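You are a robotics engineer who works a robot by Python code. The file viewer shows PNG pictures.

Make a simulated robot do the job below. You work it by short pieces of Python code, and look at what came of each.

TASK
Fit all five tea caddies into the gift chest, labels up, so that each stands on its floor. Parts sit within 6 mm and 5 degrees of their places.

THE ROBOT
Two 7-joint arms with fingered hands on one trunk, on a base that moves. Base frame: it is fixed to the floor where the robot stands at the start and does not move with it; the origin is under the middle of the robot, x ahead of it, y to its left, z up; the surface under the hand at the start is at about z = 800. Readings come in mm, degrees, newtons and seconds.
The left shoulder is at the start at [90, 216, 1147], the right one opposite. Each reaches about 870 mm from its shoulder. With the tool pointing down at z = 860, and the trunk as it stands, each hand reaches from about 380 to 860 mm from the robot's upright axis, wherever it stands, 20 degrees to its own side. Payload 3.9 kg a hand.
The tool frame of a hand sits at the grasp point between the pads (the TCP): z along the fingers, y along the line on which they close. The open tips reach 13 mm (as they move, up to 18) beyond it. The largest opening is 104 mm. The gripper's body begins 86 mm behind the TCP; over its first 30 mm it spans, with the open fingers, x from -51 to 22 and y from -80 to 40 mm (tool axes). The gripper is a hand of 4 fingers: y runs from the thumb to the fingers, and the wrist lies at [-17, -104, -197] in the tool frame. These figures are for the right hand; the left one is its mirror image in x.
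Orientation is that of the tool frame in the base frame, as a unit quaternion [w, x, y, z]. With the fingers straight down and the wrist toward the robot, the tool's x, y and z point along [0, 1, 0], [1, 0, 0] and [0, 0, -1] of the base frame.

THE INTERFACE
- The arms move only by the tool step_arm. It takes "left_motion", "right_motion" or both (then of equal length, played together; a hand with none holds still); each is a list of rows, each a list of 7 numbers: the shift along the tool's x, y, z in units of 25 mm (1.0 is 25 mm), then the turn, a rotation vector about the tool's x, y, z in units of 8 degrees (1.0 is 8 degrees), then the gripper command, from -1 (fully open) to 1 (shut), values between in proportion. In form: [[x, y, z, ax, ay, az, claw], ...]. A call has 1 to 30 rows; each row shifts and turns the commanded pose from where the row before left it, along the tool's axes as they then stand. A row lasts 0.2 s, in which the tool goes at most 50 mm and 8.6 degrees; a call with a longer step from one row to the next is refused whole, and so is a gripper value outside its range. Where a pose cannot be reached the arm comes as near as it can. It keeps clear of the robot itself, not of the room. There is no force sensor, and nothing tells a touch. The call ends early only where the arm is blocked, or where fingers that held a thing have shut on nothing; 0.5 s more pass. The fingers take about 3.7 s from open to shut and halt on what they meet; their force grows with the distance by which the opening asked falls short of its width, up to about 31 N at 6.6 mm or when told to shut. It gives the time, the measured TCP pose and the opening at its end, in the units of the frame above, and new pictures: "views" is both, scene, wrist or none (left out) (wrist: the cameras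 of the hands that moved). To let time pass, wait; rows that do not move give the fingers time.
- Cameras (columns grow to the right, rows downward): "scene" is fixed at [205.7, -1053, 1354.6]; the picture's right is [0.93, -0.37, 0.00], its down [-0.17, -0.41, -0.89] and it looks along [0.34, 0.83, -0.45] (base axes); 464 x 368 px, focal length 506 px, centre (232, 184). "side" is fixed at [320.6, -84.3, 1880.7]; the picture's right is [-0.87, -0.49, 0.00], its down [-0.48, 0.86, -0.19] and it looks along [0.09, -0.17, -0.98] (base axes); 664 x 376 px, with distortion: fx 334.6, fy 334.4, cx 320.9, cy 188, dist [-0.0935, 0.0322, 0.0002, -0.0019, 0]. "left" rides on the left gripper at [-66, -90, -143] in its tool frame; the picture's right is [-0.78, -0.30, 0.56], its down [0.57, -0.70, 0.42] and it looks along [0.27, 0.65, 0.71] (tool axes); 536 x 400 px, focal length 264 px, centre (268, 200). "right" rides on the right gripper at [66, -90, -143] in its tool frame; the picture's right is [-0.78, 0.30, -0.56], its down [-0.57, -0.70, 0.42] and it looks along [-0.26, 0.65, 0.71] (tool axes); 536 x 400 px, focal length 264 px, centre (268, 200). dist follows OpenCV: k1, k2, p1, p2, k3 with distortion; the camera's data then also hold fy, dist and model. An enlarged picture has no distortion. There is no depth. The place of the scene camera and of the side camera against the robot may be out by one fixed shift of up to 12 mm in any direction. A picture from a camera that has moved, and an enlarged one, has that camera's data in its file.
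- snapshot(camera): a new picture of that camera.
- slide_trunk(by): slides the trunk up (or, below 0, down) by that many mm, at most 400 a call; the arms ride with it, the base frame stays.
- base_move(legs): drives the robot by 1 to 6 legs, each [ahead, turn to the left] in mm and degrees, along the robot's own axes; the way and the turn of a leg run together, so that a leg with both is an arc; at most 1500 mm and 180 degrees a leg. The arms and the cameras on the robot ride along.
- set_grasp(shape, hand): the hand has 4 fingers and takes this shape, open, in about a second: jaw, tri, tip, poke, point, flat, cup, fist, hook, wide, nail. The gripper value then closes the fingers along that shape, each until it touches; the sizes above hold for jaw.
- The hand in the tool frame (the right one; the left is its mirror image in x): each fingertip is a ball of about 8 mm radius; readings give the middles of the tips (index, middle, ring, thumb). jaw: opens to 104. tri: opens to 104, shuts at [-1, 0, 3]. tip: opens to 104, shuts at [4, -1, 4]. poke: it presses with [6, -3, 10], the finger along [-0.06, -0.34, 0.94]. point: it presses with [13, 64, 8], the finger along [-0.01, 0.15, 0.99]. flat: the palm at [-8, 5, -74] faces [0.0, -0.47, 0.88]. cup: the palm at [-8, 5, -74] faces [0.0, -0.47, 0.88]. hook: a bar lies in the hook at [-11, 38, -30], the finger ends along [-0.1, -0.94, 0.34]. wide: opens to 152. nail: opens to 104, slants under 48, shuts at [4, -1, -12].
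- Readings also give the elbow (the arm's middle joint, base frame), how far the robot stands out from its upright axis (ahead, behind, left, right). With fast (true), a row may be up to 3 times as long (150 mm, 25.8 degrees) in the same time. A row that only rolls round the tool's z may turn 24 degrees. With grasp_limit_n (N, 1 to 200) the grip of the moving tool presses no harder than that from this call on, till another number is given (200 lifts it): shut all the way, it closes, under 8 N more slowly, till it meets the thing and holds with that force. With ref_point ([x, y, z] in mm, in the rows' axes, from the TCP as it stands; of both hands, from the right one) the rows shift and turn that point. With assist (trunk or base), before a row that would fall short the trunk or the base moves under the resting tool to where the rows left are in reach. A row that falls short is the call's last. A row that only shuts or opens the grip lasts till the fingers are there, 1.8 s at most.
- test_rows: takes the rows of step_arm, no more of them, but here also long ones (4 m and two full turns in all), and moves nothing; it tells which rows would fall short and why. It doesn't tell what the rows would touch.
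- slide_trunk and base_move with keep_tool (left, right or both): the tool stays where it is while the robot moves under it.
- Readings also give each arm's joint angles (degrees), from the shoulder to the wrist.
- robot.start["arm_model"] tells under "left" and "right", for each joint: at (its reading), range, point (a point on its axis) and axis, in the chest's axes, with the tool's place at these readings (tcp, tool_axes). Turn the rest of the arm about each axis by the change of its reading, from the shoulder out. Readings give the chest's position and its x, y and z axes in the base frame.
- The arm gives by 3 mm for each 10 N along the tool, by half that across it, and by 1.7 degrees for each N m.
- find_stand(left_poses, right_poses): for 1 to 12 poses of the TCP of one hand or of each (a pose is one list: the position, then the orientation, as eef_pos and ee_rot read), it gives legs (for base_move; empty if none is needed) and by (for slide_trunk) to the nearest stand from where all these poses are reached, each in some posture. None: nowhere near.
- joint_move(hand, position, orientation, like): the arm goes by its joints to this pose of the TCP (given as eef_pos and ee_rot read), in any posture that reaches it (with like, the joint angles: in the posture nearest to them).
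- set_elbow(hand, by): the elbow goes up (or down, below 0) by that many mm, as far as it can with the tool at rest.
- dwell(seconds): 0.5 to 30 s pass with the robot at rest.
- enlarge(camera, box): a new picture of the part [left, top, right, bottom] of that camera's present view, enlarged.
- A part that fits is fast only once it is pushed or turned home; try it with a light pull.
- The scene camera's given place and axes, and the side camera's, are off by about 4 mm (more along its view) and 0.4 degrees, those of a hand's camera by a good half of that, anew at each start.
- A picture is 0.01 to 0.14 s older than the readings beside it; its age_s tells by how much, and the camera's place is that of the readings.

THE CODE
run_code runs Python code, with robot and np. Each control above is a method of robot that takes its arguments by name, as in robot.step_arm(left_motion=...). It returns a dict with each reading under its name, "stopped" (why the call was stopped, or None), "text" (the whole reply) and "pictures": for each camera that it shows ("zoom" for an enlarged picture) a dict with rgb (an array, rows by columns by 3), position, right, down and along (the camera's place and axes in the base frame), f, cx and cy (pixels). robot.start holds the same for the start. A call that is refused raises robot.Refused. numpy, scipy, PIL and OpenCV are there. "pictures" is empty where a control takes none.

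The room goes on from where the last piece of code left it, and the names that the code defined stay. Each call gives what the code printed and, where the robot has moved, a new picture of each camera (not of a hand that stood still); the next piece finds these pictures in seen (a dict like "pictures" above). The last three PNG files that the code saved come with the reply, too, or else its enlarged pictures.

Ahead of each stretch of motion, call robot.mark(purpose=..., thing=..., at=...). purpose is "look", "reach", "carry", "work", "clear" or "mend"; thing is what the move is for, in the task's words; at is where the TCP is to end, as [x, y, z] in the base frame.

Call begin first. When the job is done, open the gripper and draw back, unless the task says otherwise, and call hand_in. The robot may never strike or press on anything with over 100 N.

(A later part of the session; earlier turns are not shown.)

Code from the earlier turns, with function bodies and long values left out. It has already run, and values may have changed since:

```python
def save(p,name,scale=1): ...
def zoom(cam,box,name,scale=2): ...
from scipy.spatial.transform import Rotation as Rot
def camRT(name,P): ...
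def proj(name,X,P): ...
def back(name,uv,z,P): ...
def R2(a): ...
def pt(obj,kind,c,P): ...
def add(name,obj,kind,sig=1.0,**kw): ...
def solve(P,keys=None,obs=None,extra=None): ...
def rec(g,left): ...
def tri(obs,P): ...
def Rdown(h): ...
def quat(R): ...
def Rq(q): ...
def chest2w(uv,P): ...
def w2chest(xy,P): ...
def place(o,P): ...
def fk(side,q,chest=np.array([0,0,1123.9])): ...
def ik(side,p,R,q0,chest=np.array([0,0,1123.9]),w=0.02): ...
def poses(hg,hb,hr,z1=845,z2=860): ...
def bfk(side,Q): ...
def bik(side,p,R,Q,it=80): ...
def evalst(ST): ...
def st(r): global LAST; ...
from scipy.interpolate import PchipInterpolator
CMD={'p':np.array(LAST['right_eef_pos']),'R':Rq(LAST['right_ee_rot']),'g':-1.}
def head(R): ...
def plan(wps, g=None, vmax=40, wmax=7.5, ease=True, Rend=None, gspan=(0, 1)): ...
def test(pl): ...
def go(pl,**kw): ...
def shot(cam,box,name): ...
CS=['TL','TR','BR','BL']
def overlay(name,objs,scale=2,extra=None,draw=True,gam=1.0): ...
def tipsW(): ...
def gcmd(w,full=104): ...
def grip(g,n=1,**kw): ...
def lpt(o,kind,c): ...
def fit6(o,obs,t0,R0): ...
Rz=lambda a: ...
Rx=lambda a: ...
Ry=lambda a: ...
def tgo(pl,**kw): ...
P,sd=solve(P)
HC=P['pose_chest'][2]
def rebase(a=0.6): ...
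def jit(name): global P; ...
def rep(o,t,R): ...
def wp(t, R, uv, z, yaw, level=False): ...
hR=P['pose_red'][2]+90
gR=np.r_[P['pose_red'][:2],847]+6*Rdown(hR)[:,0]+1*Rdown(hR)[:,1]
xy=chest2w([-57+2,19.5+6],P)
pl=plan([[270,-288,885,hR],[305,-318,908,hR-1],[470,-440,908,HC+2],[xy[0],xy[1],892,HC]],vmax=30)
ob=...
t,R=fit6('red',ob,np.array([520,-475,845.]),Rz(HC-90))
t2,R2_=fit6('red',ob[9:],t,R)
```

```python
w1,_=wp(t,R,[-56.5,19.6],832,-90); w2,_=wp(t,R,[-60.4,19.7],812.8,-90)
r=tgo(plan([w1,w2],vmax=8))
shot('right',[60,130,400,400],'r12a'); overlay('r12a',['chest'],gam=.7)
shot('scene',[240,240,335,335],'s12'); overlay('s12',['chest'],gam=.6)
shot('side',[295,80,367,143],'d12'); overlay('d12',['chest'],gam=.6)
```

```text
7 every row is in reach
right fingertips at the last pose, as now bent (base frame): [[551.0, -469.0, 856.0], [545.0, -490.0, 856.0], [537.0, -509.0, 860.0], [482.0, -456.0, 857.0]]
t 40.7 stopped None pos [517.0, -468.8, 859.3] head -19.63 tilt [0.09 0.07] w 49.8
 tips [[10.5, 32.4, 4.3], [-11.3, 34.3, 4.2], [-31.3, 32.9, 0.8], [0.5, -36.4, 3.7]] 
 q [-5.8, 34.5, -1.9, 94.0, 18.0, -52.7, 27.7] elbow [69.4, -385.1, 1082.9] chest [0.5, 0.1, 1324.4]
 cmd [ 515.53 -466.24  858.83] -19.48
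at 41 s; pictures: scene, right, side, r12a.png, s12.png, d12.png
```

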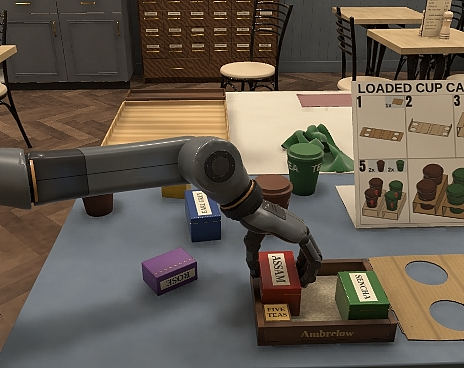

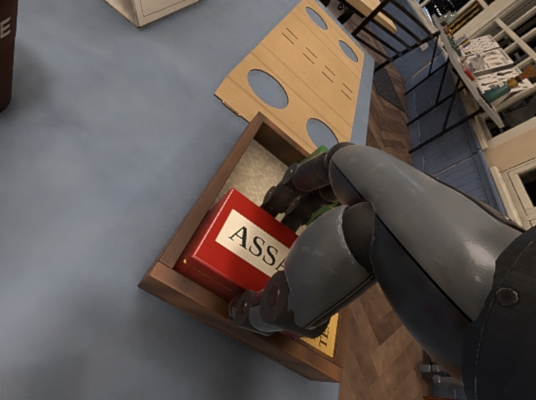

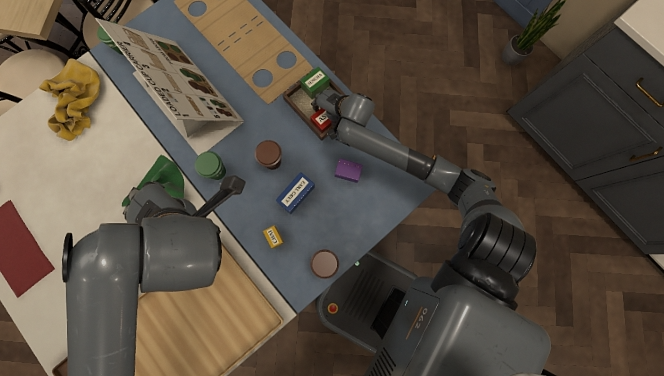

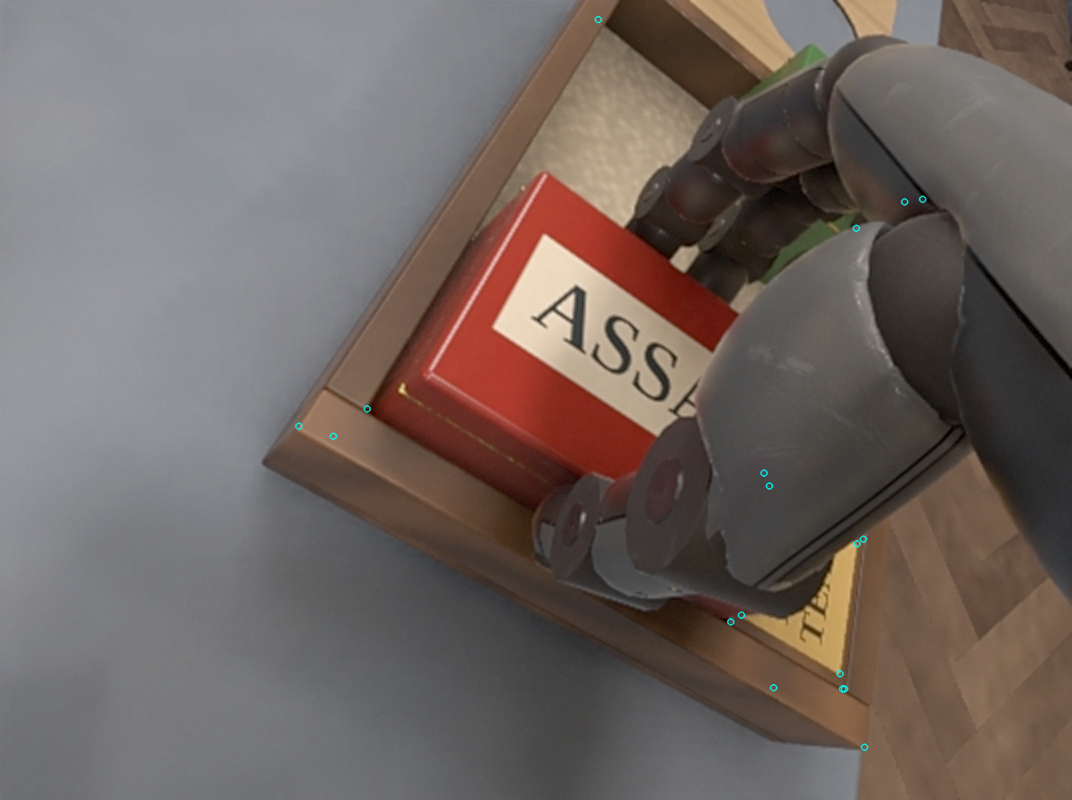

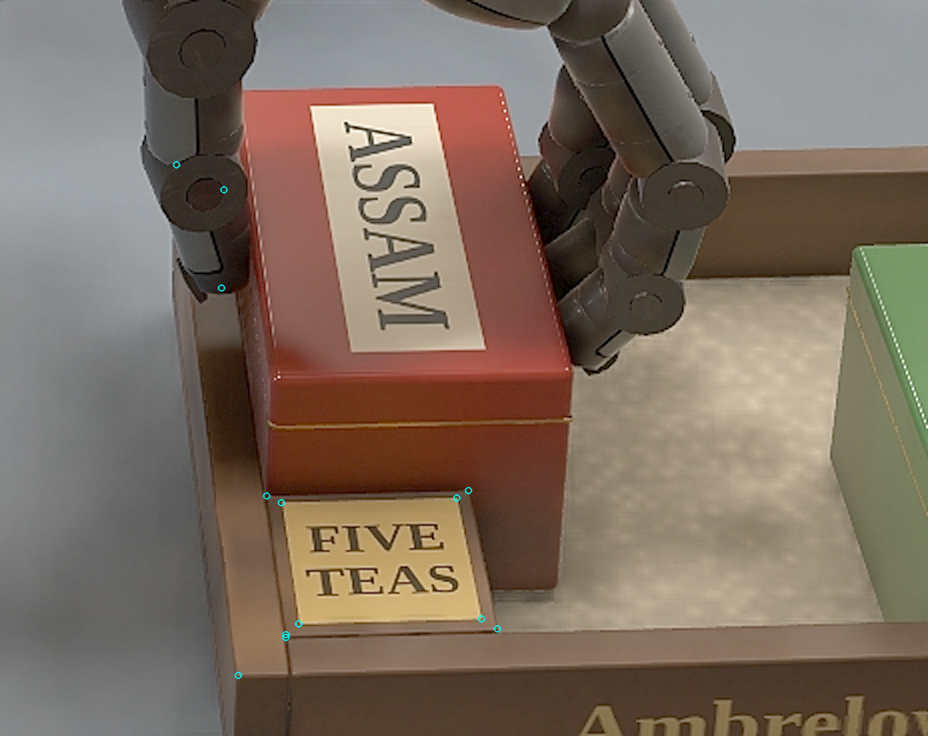

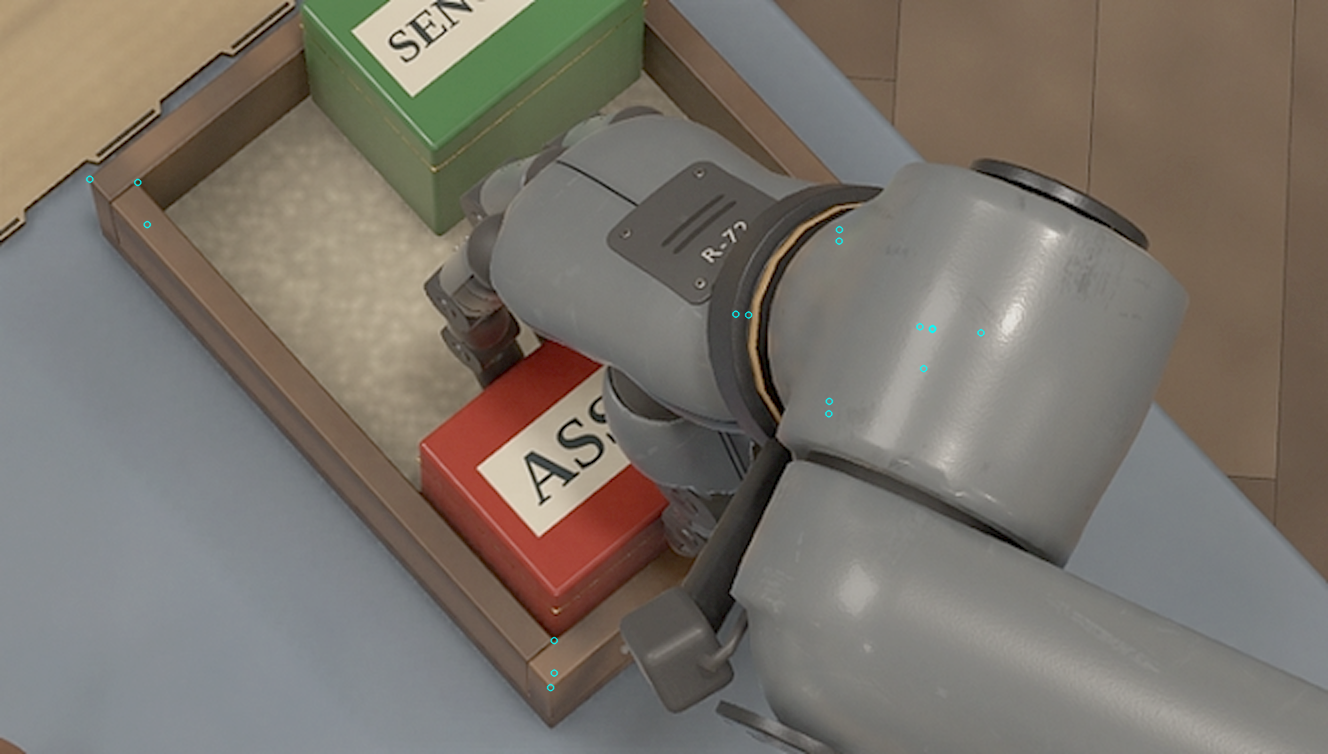

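```python
add('r12a','chest','out',BL=(865,749)); add('r12a','chest','in',TL=(368,408)); add('r12a','chest','lab',TL=(742,616),BL=(840,675)); jit('r12a')
ob=[('s12','lab','BL',(310,106)),('s12','lab','TL',(433,103)),('s12','lab','TR',(485,349)),('s12','lab','BR',(352,352)),('s12','seam','BR',(268,426)),('s12','seam','TR',(572,420)),('s12','bot','TR',(556,587)),('s12','top','TL',(501,85)),
('d12','lab','TL',(477,467)),('d12','lab','BL',(539,536)),('d12','top','TL',(420,446)),('d12','seam','BL',(556,611)),
('r12a','lab','TL',(544,235)),('r12a','lab','BL',(492,328)),('r12a','seam','BL',(401,390)),('r12a','seam','TL',(522,187))]
t,R=fit6('red',ob,np.array([520,-475,813.]),Rz(HC-90)); rep('red',t,R)
tP,RP=fit6('pur',[('s3','seam','BL',(573,159)),('s3','seam','BR',(293,272)),('s3','bot','BL',(483,85)),('s3','bot','BR',(214,189)),('s3','top','BL',(594,181)),('s3','lab','BL',(578,226)),('s3','lab','BR',(341,323)),('s3','bot','TR',(225,315)),('r3a','seam','BL',(461,316)),('r3a','top','BL',(511,322)),('r3a','bot','BL',(224,317)),('r3a','bot','TL',(173,352)),('s9','lab','BL',(839,499)),('s9','lab','TL',(840,548)),('s9','lab','TR',(643,631)),('s9','lab','BR',(639,580))],np.array([370,-320,819]),Rz(9)@Rx(90)@Rz(180))
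hP=np.degrees(np.arctan2(-RP[1,0],-RP[0,0])); print(tP,hP)
def Rhl(h,l): return Rdown(h)@Ry(l)
def hl(R):
    h=head(R); M=Rdown(h).T@R; return h,np.degrees(np.arctan2(M[0,2],M[2,2]))
def plan5(wps,g=None,vmax=40,wmax=7.5,gspan=(0,1),start=None,keep=False):
    C=start or CMD
    h0,l0=hl(C['R']); W=np.array([np.r_[C['p'],h0,l0]]+[np.array(w,float) for w in wps])
    t0=Rot.from_matrix(Rhl(h0,l0).T@C['R']).as_rotvec()
    cost=lambda d:np.maximum(np.linalg.norm(d[:,:3],axis=1)/vmax,np.linalg.norm(d[:,3:],axis=1)/wmax)+1e-9
    s=np.r_[0,np.cumsum(cost(np.diff(W,axis=0)))]; f=PchipInterpolator(s,W); ss=np.linspace(0,s[-1],600); c=np.r_[0,np.cumsum(cost(np.diff(f(ss),axis=0)))]
    for n in range(1,200):
        w=np.minimum(1,np.minimum((np.arange(n)+1)/2.5,(n-np.arange(n))/3.))
        if w.sum()>=c[-1]: break
    fr=np.cumsum(w)/w.sum(); X=f(np.interp(fr*c[-1],c,ss)); g=C['g'] if g is None else g
    rows=[]; p,R=C['p'],C['R']
    for i,x in enumerate(X):
        Rn=Rhl(x[3],x[4])@Rot.from_rotvec(t0*(1 if keep else 1-fr[i])).as_matrix(); a=np.clip(((i+1)/n-gspan[0])/(gspan[1]-gspan[0]),0,1)
        rows.append([float(v) for v in np.r_[R.T@(x[:3]-p)/25,np.degrees(Rot.from_matrix(R.T@Rn).as_rotvec())/8,C['g']+(g-C['g'])*a]]); p,R=x[:3],Rn
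    return dict(rows=rows,p=p,R=R,g=g,X=X)
z0=P['z0'][0]; yp=Rdown(hP)[:,0]; ap=Rdown(hP)[:,1]
piv=np.r_[tP[:2],z0]
cc=piv-29*yp+[0,0,22.5]
gP=cc-6*Rhl(hP,38)[:,2]
pre=gP-50*Rhl(hP,38)[:,2]
print(gP,pre)
p=CMD['p']; h=head(CMD['R'])
pA=plan5([[p[0]-1,p[1],889,h,0],[p[0]-45,p[1]+25,902,h+10,11],[*pre,hP,38]])
pB=plan5([[*gP,hP,38]],start=pA,vmax=40)
def roll(a,lift=3): return [*(piv+Rot.from_rotvec(-np.radians(a)*ap).apply(gP-piv)+[0,0,lift]),hP,38-a]
pC=plan5([roll(a) for a in(15,30,45,60,75,90)],start=pB,wmax=8.4)
print(len(pA['rows']),len(pB['rows']),len(pC['rows']),roll(90))
print(robot.test_rows(right_motion=(pA['rows']+pB['rows']+pC['rows'])[:30])['text'])
```

```text
rms 0.40838013009684615 max 0.9058045087884163
jit_453.0_1003.6 [ 0.03  0.01 -0.17 -0.01  0.    0.06]
fit rms 0.59
red bottom centre uv [-60.46  19.61] z 810.5 yaw -90.27 top leans (u,v) deg [-0.01 -0.13]
  h0 u -90.0..-30.9 v -29.6..68.9 z 810.4..810.6
  h55 u -90.0..-30.9 v -29.8..68.7 z 865.2..865.4
  in tool [-4.4  -2.31 48.78]
fit rms 0.45
[ 362.09 -324.09  818.28] 13.730647806851685
[ 369.85 -355.85  826.73] [ 377.16 -385.75  866.13]
10 3 13 [np.float64(355.6315441208577), np.float64(-297.6389931194461), np.float64(835.1982111289603), np.float64(13.730647806851685), -52]
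every row is in reach
right fingertips at the last pose, as now bent (base frame): [[387.0, -289.0, 826.0], [391.0, -301.0, 843.0], [393.0, -311.0, 862.0], [322.0, -311.0, 835.0]]
at 41 s; pictures: scene, side
```

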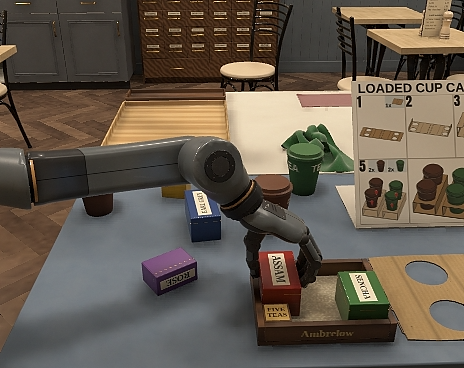

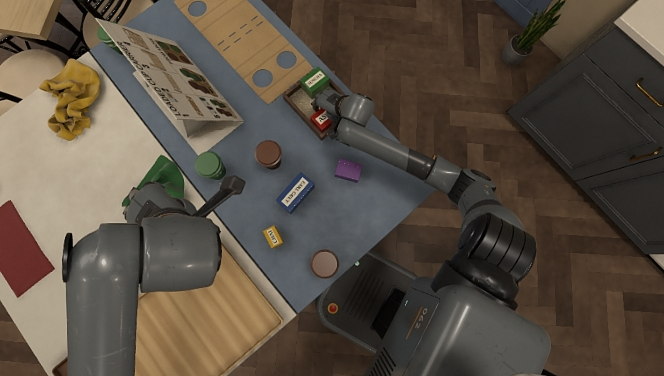

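```python
p=CMD['p']; h=head(CMD['R'])
r=go(plan([[p[0],p[1],p[2]-1.0,h+0.2]],vmax=8))
robot.mark(purpose='clear',thing='Assam tea caddy',at=[float(p[0]),float(p[1]),900])
r=grip(gcmd(76))
robot.mark(purpose='mend',thing='Rose tea caddy',at=[float(v) for v in gP])
p=CMD['p']; h=head(CMD['R'])
pA=plan5([[p[0]-1,p[1],889,h,0],[p[0]-45,p[1]+25,906,h+10,11],[408,-403,899,hP-6,31],[*pre,hP,38]],g=-1.,gspan=(.3,1))
r=tgo(pA)
if r and not r['stopped']:
    r=robot.set_grasp(shape='tri',hand='right'); st(r); CMD['g']=-1.
def ppts(t,R,o='pur'): return np.array([t+R@lpt(o,k,c) for k in('lab','top','seam','bot') for c in CS])
shot('right',[140,160,380,380],'r13a'); overlay('r13a',[],extra=np.r_[ppts(tP,RP),tipsW()],gam=.7)
shot('scene',[115,205,235,310],'s13'); overlay('s13',[],extra=np.r_[ppts(tP,RP),tipsW()],gam=.6)
```

```text
t 41.1 stopped None pos [517.2, -467.4, 859.2] head -19.12 tilt [0.03 0.16] w 49.8
 tips [[10.5, 32.4, 4.3], [-11.3, 32.6, 3.3], [-31.3, 32.9, 0.8], [0.5, -36.4, 3.7]] 
 q [-5.6, 34.6, -2.1, 93.8, 18.6, -52.5, 27.2] elbow [71.1, -388.4, 1085.5] chest [0.3, 0.3, 1324.5]
 cmd [ 515.53 -466.24  857.83] -19.28
t 42.5 stopped None pos [517.1, -468.4, 859.3] head -19.12 tilt [0. 0.] w 75.9
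 tips [[11.1, 45.3, 3.8], [-10.3, 45.3, 3.4], [-32.8, 44.7, 0.5], [-0.4, -47.3, 3.2]] 
 q [-5.7, 34.7, -2.1, 93.7, 18.5, -52.4, 27.1] elbow [71.1, -388.4, 1085.5] chest [0.2, 0.4, 1324.4]
10 every row is in reach
right fingertips at the last pose, as now bent (base frame): [[419.0, -366.0, 871.0], [423.0, -383.0, 858.0], [428.0, -402.0, 847.0], [332.0, -397.0, 865.0]]
t 45.0 stopped None pos [378.3, -386.2, 868.4] head 14.08 tilt [-8.35 34.25] w 96.5
 tips [[11.5, 56.3, 2.8], [-11.0, 58.6, 3.2], [-35.1, 60.4, 0.6], [0.2, -60.5, 1.2]] 
 q [-20.8, 40.9, 13.1, 96.3, 94.3, -66.6, -26.6] elbow [-4.3, -415.2, 1115.7] chest [0.1, 0.3, 1324.4]
 cmd [ 377.16 -385.75  866.13] 13.73
t 46.2 stopped None pos [378.5, -386.7, 868.4] head 14.02 tilt [-8.39 34.17] w 102.6
 tips [[11.6, 54.3, 4.1], [-11.0, 58.6, 3.2], [-30.4, -7.3, -50.9], [0.2, -60.5, 1.2]] 
 q [-20.8, 41.0, 13.1, 96.4, 94.2, -66.6, -26.5] elbow [-4.3, -415.2, 1115.7] chest [0.2, 0.3, 1324.4]
at 46 s; pictures: scene, right, side, r13a.png, s13.png
```

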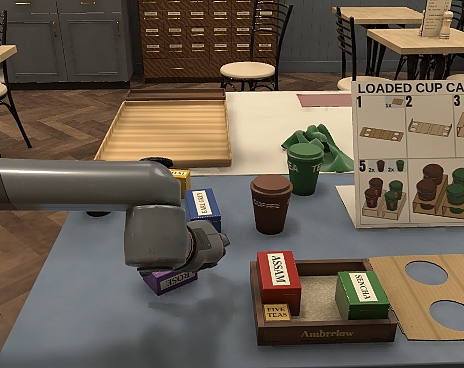

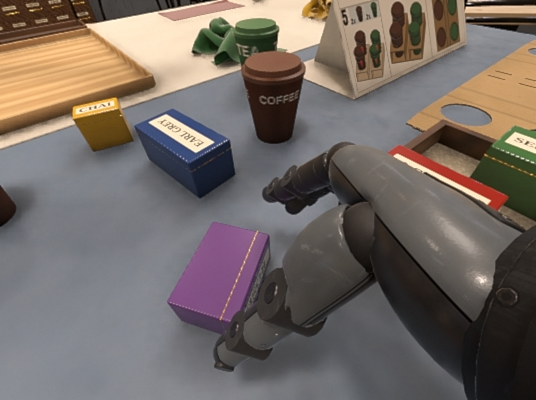

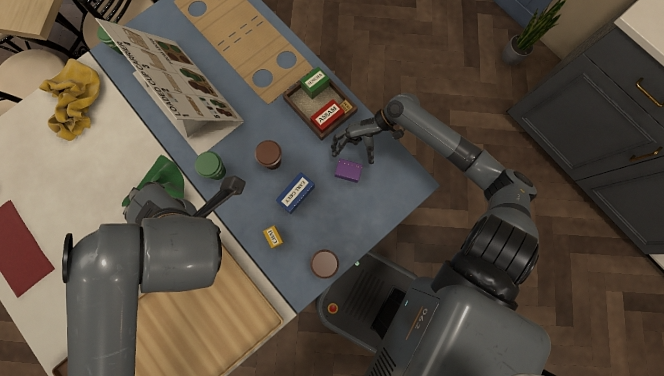

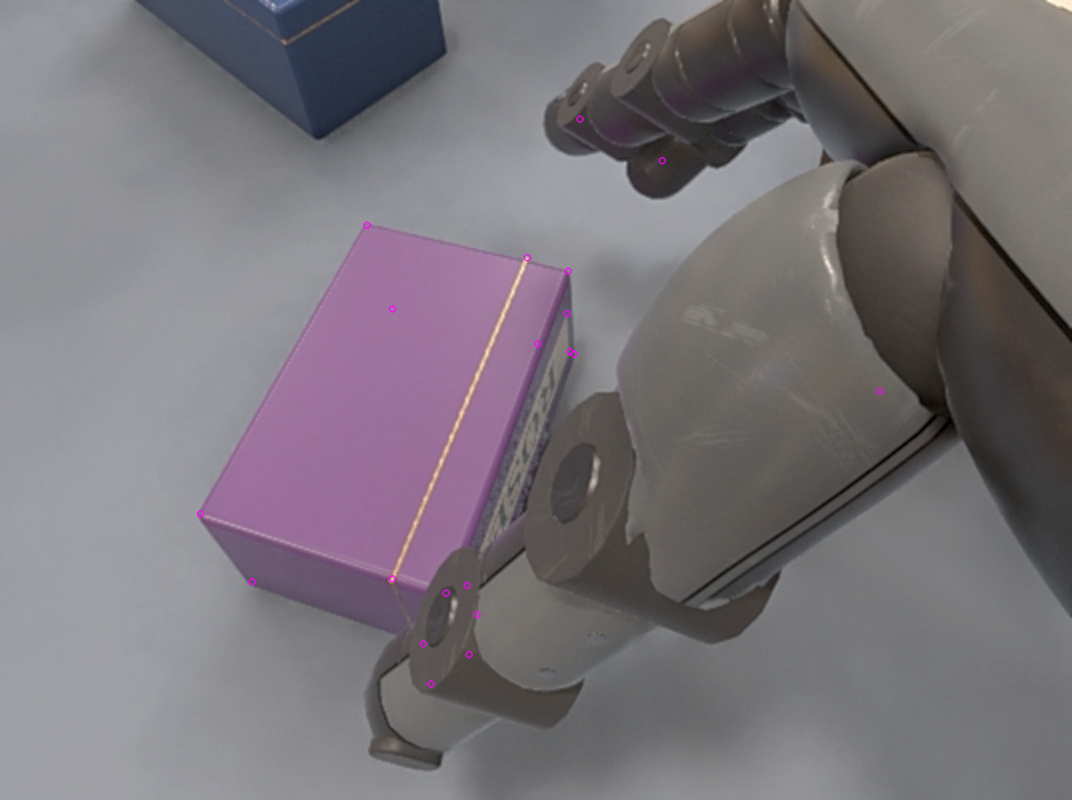

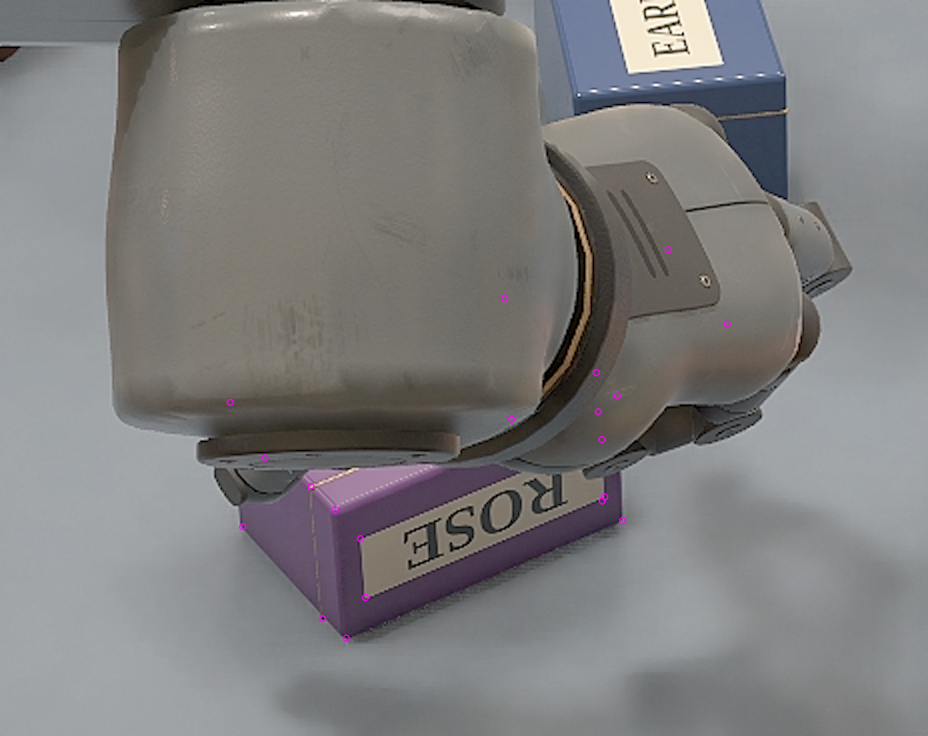

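```python
rebase(0.9)
r=go(plan5([[*gP,hP,38]],vmax=20,g=gcmd(96)))
r=grip(1,grasp_limit_n=18)
shot('right',[160,160,380,350],'r14a'); overlay('r14a',[],extra=np.r_[ppts(tP,RP),tipsW()],gam=.7)
shot('side',[318,135,388,195],'d14'); overlay('d14',[],extra=np.r_[ppts(tP,RP),tipsW()],gam=.6)
```

```text
t 47.5 stopped None pos [369.0, -355.3, 826.8] head 13.56 tilt [-8.47 34.51] w 92.7
 tips [[12.2, 56.0, 4.5], [-11.0, 55.2, 3.4], [-30.4, -6.5, -53.6], [-0.5, -57.2, 2.0]] 
 q [-20.9, 36.9, 8.6, 95.0, 90.9, -62.5, -28.4] elbow [-5.2, -397.1, 1100.2] chest [0.2, 0.4, 1324.4]
 cmd [ 369.85 -355.85  826.73] 13.73
t 49.0 stopped None pos [368.7, -355.6, 826.8] head 13.55 tilt [-8.61 34.52] w 74.3
 tips [[11.3, 45.3, 3.7], [-11.5, 45.9, 4.0], [-29.7, -6.9, -59.3], [-0.7, -43.4, 3.1]] 
 q [-21.0, 37.0, 8.6, 95.0, 90.8, -62.5, -28.4] elbow [-5.2, -397.1, 1100.2] chest [0.3, 0.3, 1324.4]
at 49 s; pictures: scene, right, side, r14a.png, d14.png
```

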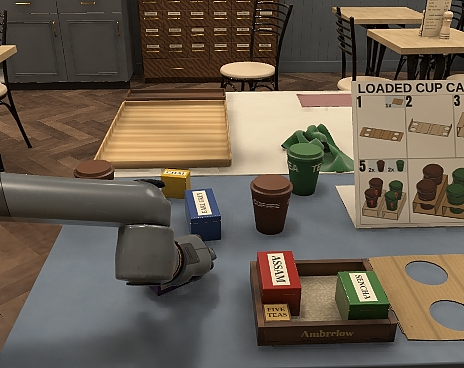

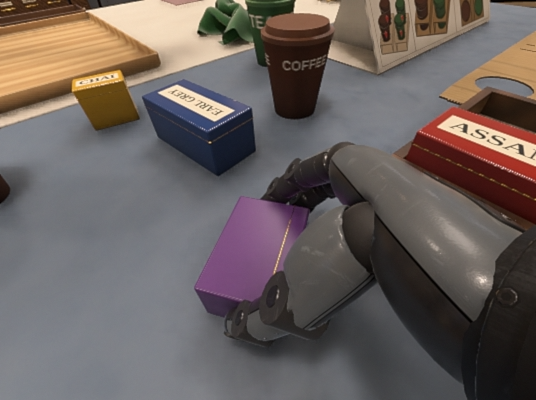

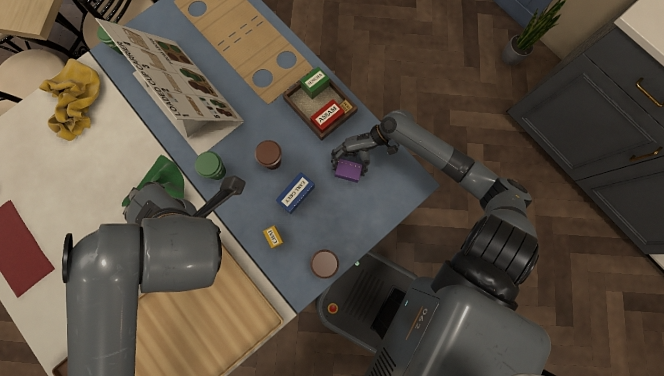

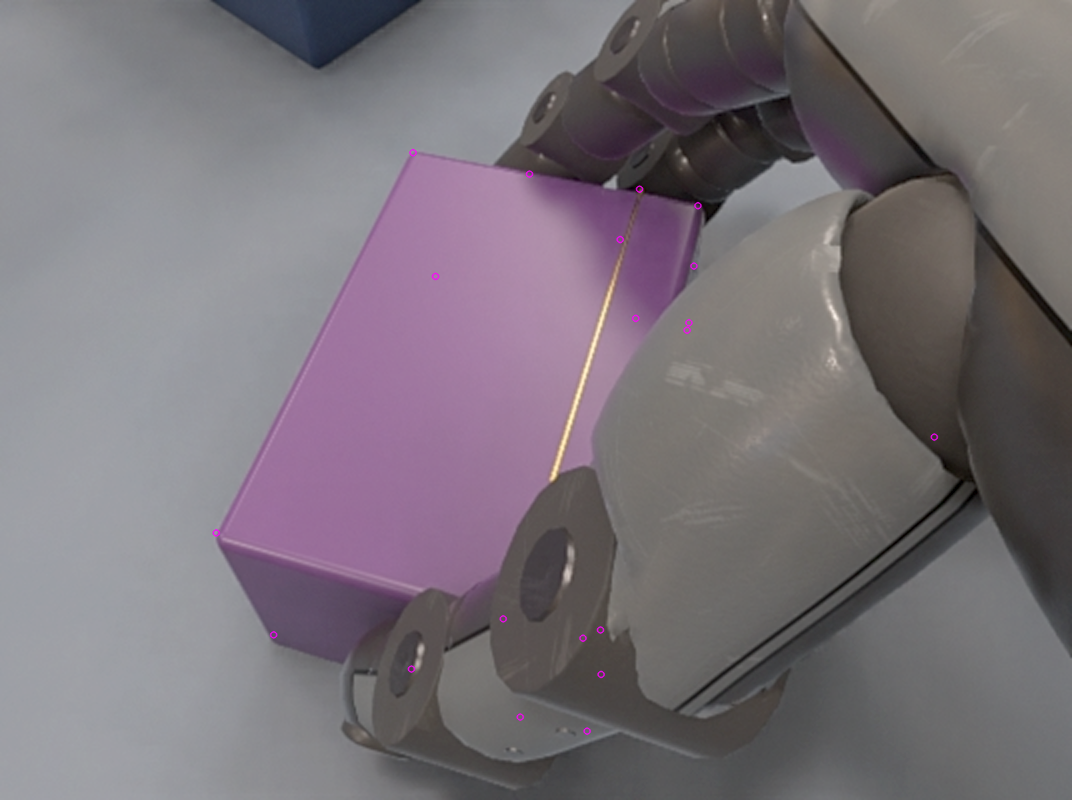

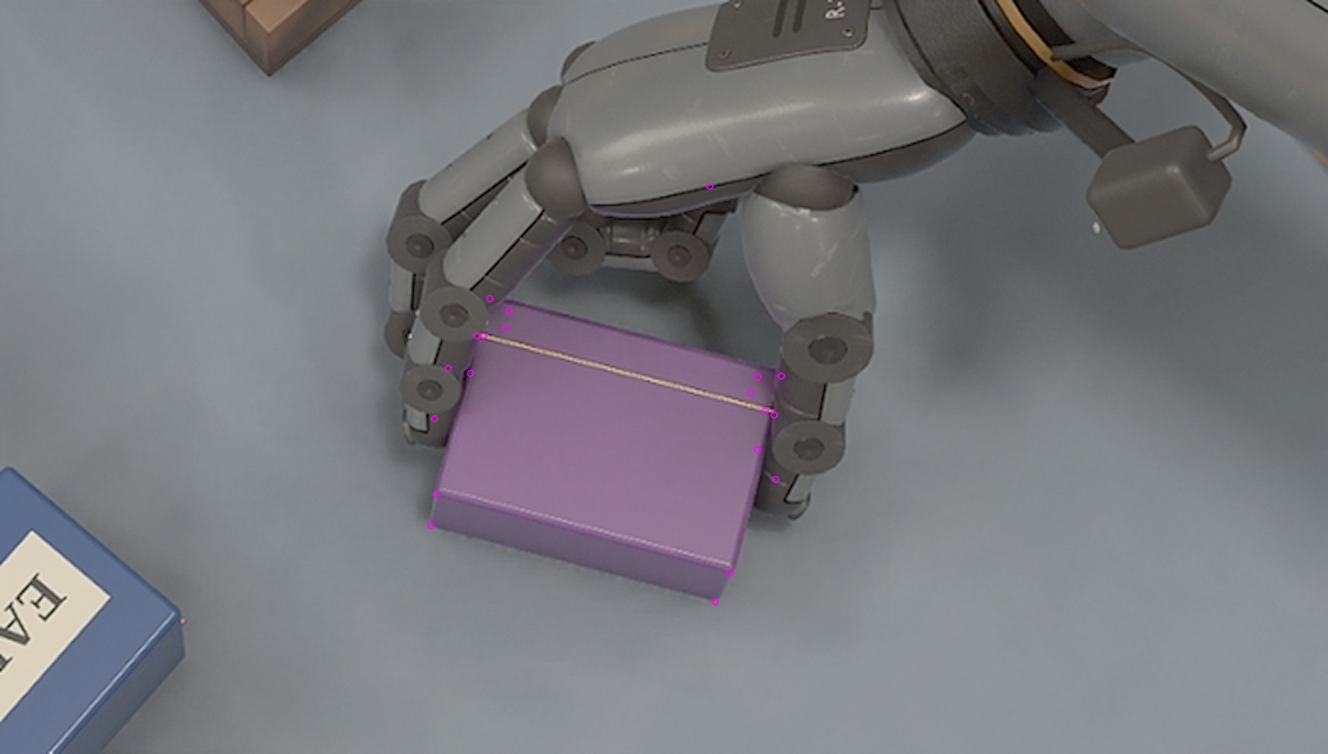

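```python
def roll2(a,lift):
    w=roll(a,lift); w[:3]=np.array(w[:3])-45*a/90*yp; return w
W=[roll2(15,3),roll2(30,3.5),roll2(45,3.5),roll2(60,3.5),roll2(75,3.5),roll2(90,2)]
robot.mark(purpose='mend',thing='Rose tea caddy',at=[float(v) for v in W[-1][:3]])
r=tgo(plan5(W,wmax=6.5))
shot('right',[160,160,380,350],'r15a'); overlay('r15a',[],gam=.7)
shot('scene',[125,215,225,310],'s15'); overlay('s15',[],gam=.6)
```

```text
16 every row is in reach
right fingertips at the last pose, as now bent (base frame): [[409.0, -328.0, 822.0], [413.0, -341.0, 840.0], [353.0, -317.0, 894.0], [323.0, -355.0, 832.0]]
t 52.7 stopped None pos [366.3, -342.5, 833.2] head 13.76 tilt [ 10.66 -43.82] w 74.2
 tips [[11.3, 45.3, 3.7], [-11.5, 45.9, 4.0], [-30.3, -4.3, -64.1], [-1.1, -43.8, 3.1]] 
 q [-36.6, 12.8, -17.8, 103.5, -69.4, -38.2, 28.0] elbow [-93.0, -267.3, 1079.7] chest [0.3, 0.4, 1324.6]
 cmd [ 366.31 -341.35  834.2 ] 13.73
at 53 s; pictures: scene, right, side, r15a.png, s15.png
```

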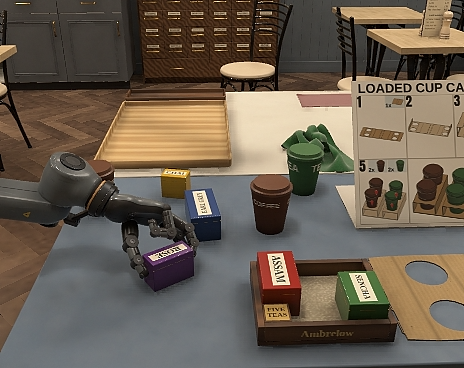

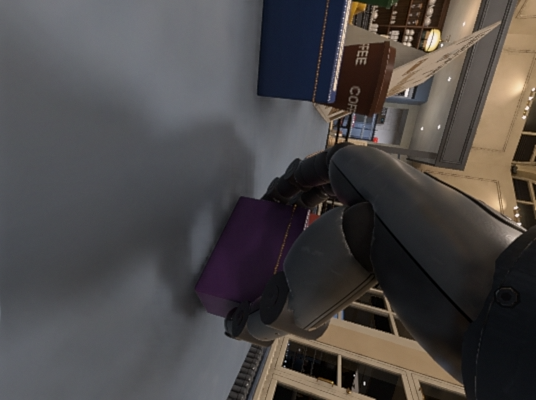

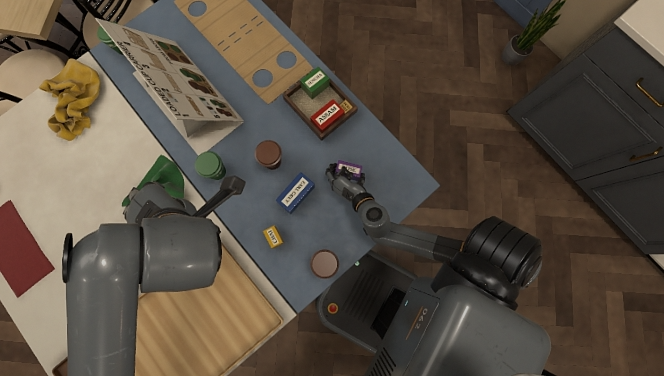

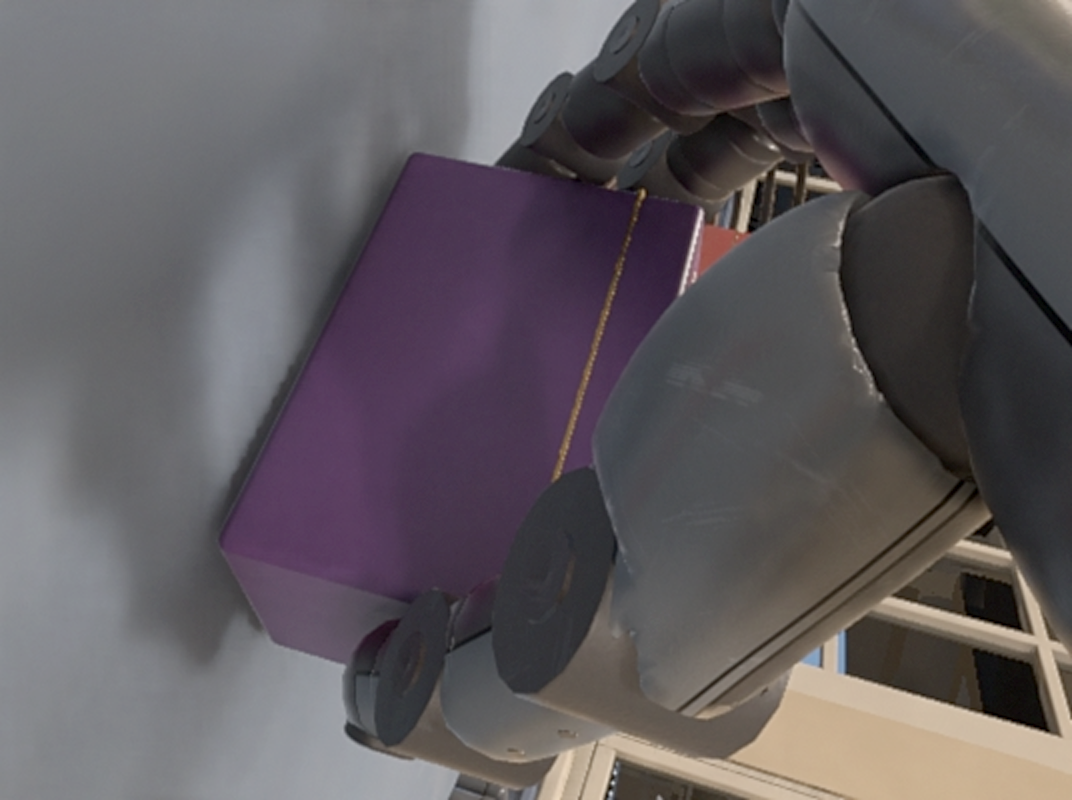

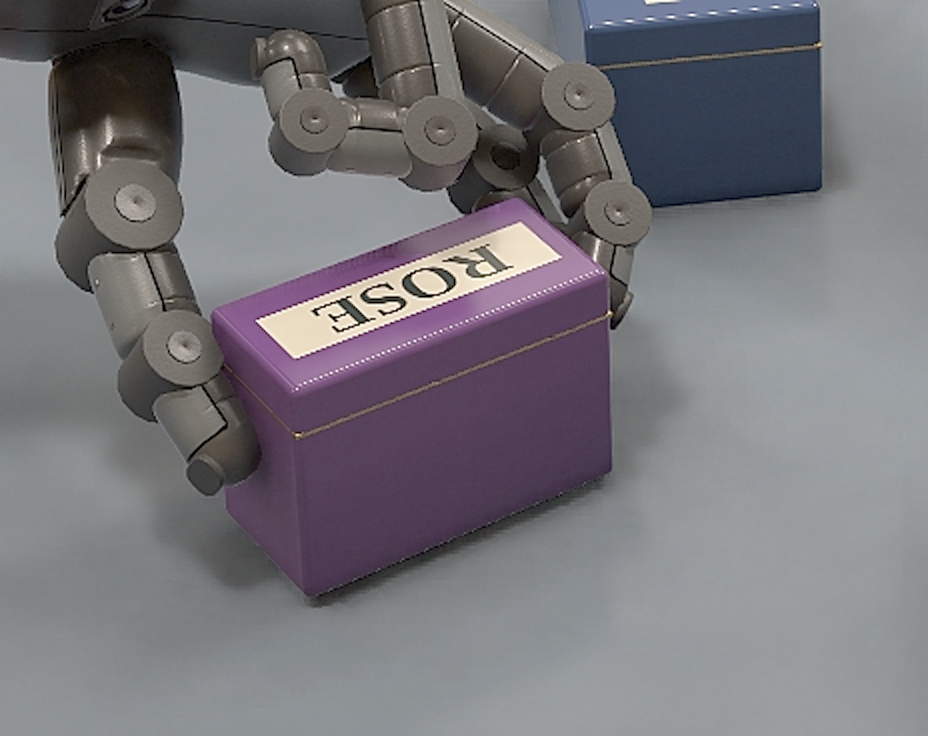

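```python
ob=[('s15','lab','BL',(523,221)),('s15','lab','TL',(561,258)),('s15','lab','TR',(296,359)),('s15','lab','BR',(256,319)),('s15','seam','TL',(612,314)),('s15','seam','TR',(298,436)),('s15','bot','TR',(310,598)),('s15','bot','TL',(611,469)),('s15','bot','BR',(227,511)),
('r15a','seam','BL',(641,191)),('r15a','bot','BL',(412,153)),('r15a','bot','BR',(220,545)),('r15a','bot','TR',(273,642))]
t,R=fit6('pur',ob,np.array([368,-345,801.]),Rz(hP+180)); print(t,np.degrees(R[:2,2]))
hP2=np.degrees(np.arctan2(-R[1,0],-R[0,0]))-90
p=CMD['p'].copy(); dz=np.clip(t[2]-z0,0.8,2.5); print(dz,hP2)
r=go(plan5([[p[0],p[1],p[2]-dz,hP,-52]]))
r=grip(gcmd(98))
gP2=np.r_[t[:2],847]+1*Rdown(hP2)[:,1]
robot.mark(purpose='reach',thing='Rose tea caddy',at=[float(v) for v in gP2])
p=CMD['p'].copy()
pl=plan5([[*(p+14*yp+[0,0,42]),hP,-46],[*(p+12*yp+[0,0,56]),hP-25,-28],[gP2[0],gP2[1],880,hP2,0]],g=gcmd(56),gspan=(.3,.95),vmax=25)
r=tgo(pl)
shot('right',[150,160,380,360],'r16a'); overlay('r16a',[],extra=np.r_[ppts(np.r_[t[:2],z0],Rz(hP2-90)),tipsW()],gam=.7)
```

```text
fit rms 0.41
[ 367.34 -348.79  801.23] [ 1.13 -0.17]
1.7224707850556342 -75.54055408202103
t 53.2 stopped None pos [366.3, -342.3, 832.5] head 13.66 tilt [ 10.66 -43.69] w 74.2
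 tips [[11.3, 45.3, 3.7], [-11.5, 45.9, 4.0], [-30.3, -4.3, -64.1], [-1.1, -43.8, 3.1]] 
 q [-36.4, 12.7, -17.7, 103.3, -69.4, -38.2, 28.1] elbow [-89.1, -265.8, 1080.3] chest [0.3, 0.4, 1324.7]
 cmd [ 366.31 -341.35  832.48] 13.73
t 55.0 stopped None pos [366.3, -342.3, 832.2] head 13.63 tilt [ 10.59 -43.75] w 97.5
 tips [[12.3, 56.3, 3.5], [-11.5, 56.1, 3.7], [-29.7, -7.0, -55.0], [-0.4, -57.9, 1.5]] 
 q [-36.4, 12.7, -17.7, 103.3, -69.3, -38.2, 28.0] elbow [-87.4, -267.7, 1081.3] chest [0.3, 0.4, 1324.6]
18 every row is in reach
right fingertips at the last pose, as now bent (base frame): [[392.0, -402.0, 875.0], [370.0, -408.0, 875.0], [336.0, -352.0, 934.0], [353.0, -295.0, 877.0]]
t 59.1 stopped None pos [366.9, -352.1, 879.7] head -75.86 tilt [-0.33 -0.16] w 56.2
 tips [[9.6, 36.3, 4.5], [-11.4, 35.7, 3.1], [-29.3, -7.4, -53.8], [-0.2, -36.5, 2.4]] 
 q [-21.6, 13.2, -15.1, 116.8, -29.4, -92.0, 87.2] elbow [-17.8, -277.0, 1053.6] chest [0.2, 0.2, 1324.4]
 cmd [ 367.59 -349.75  880.  ] -75.54
at 59 s; pictures: scene, right, side, r16a.png
```

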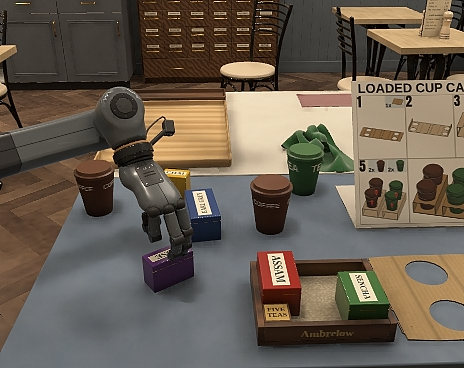

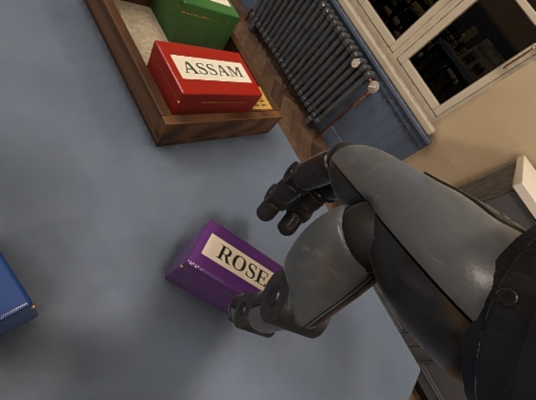

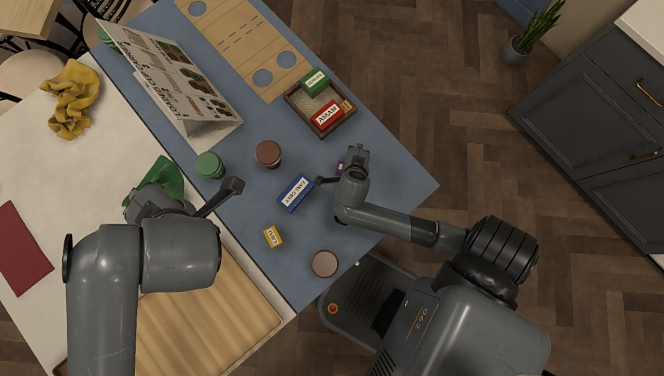

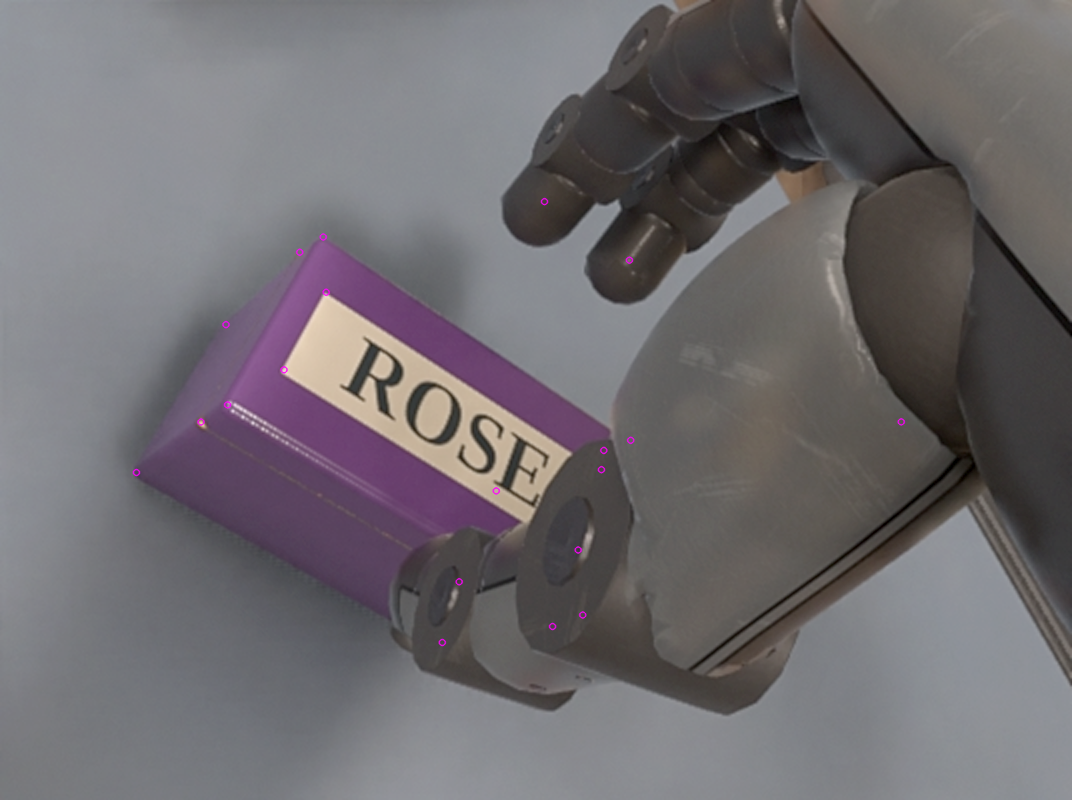

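```python
rebase(0.8)
r=go(plan([[*gP2,hP2]],vmax=20))
r=grip(1,grasp_limit_n=20)
shot('right',[150,160,380,360],'r17a'); overlay('r17a',[],extra=np.r_[ppts(np.r_[t[:2],z0],Rz(hP2-90)),tipsW()],gam=.7)
xy=chest2w([-9.9,-50.2-1.5],P)
pl=plan([[gP2[0]+4,gP2[1]-5,885,hP2-1],[400,-400,924,hP2-10],[505,-530,927,HC-86],[xy[0],xy[1],920,HC-90]],vmax=30); test(pl)
```

```text
t 60.2 stopped None pos [368.1, -349.7, 845.1] head -75.52 tilt [0.08 0.24] w 56.0
 tips [[9.6, 36.3, 4.5], [-11.4, 35.7, 3.1], [-29.3, -7.4, -53.8], [-0.2, -36.5, 2.4]] 
 q [-21.9, 12.8, -15.6, 111.3, -29.8, -86.5, 90.1] elbow [-19.0, -279.7, 1048.5] chest [0.2, 0.3, 1324.4]
 cmd [ 367.59 -349.75  847.  ] -75.54
t 61.9 stopped None pos [367.9, -349.8, 845.1] head -75.52 tilt [0.08 0.24] w 33.3
 tips [[9.3, 23.9, 4.2], [-10.8, 23.7, 3.0], [-29.7, -7.1, -58.8], [-0.3, -25.7, 2.0]] 
 q [-22.0, 12.8, -15.6, 111.3, -29.8, -86.5, 90.1] elbow [-18.8, -274.5, 1049.6] chest [0.3, 0.3, 1324.4]
13 rows: every row is in reach
right fingertips at the last pose, as now bent (base frame): [[537.0, -581.0, 915.0], [518.0, -574.0, 916.0], [511.0, -539.0, 978.0], [546.0, -531.0, 917.0]]
at 62 s; pictures: scene, right, side, r17a.png
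```

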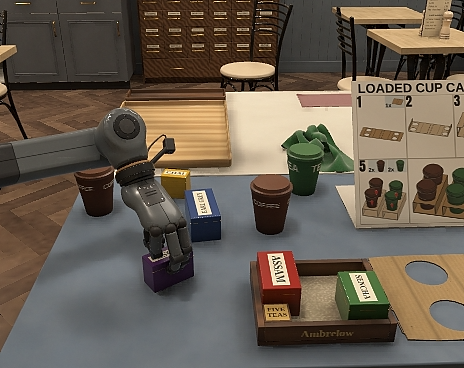

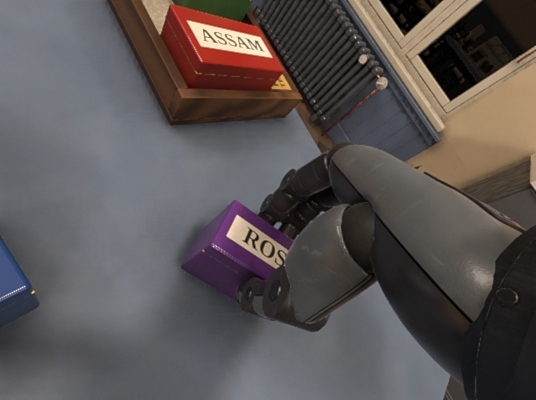

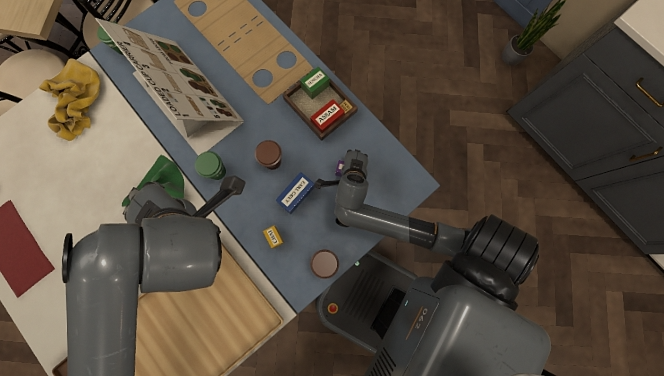

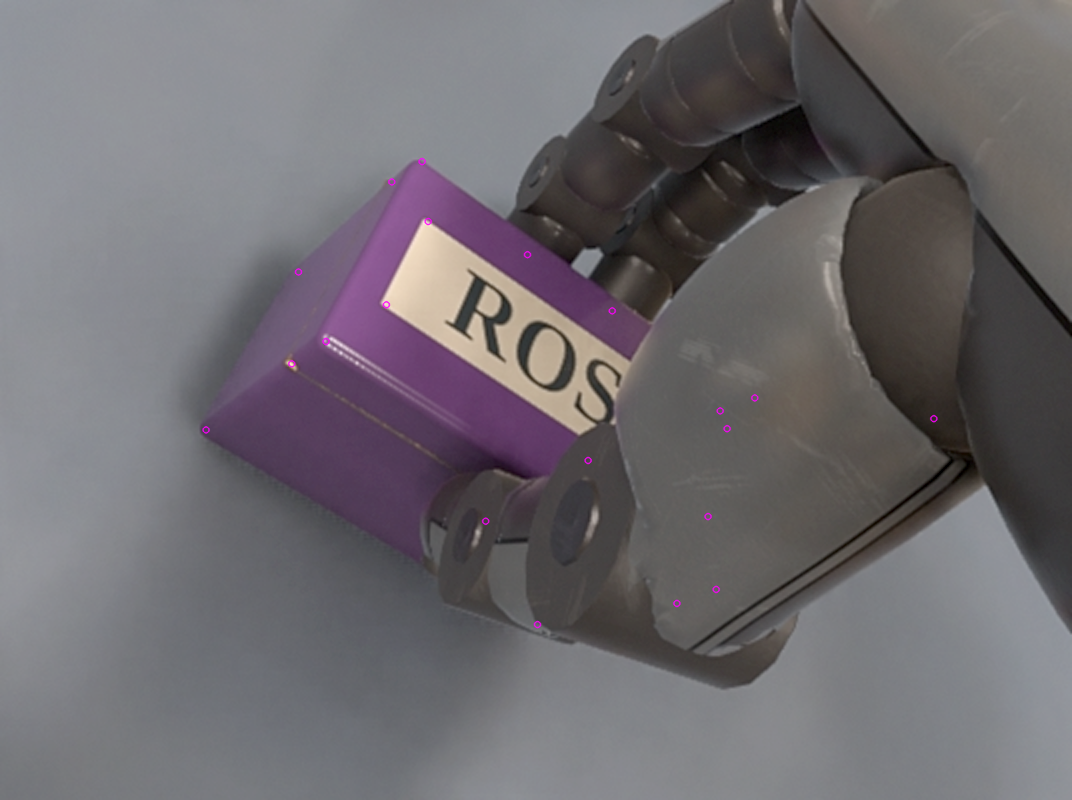

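```python
robot.mark(purpose='carry',thing='Rose tea caddy',at=[float(xy[0]),float(xy[1]),857])
r=go(pl)
shot('right',[100,90,380,370],'r18a'); overlay('r18a',['chest'],gam=.7)
shot('scene',[250,225,400,345],'s18'); overlay('s18',['chest'],gam=.6)
shot('side',[283,65,363,140],'d18'); overlay('d18',['chest'],gam=.6)
```

```text
t 65.0 stopped None pos [535.3, -556.4, 918.0] head -110.04 tilt [0.04 0.23] w 32.4
 tips [[9.3, 23.9, 4.2], [-10.8, 23.7, 3.0], [-30.6, -5.0, -63.9], [-0.3, -25.7, 2.0]] 
 q [26.1, 23.7, 8.6, 60.5, -17.5, -95.8, 96.9] elbow [232.1, -331.8, 1105.0] chest [0.5, 0.2, 1324.7]
 cmd [ 536.59 -556.4   920.  ] -109.97
at 65 s; pictures: scene, right, side, r18a.png, s18.png, d18.png
```

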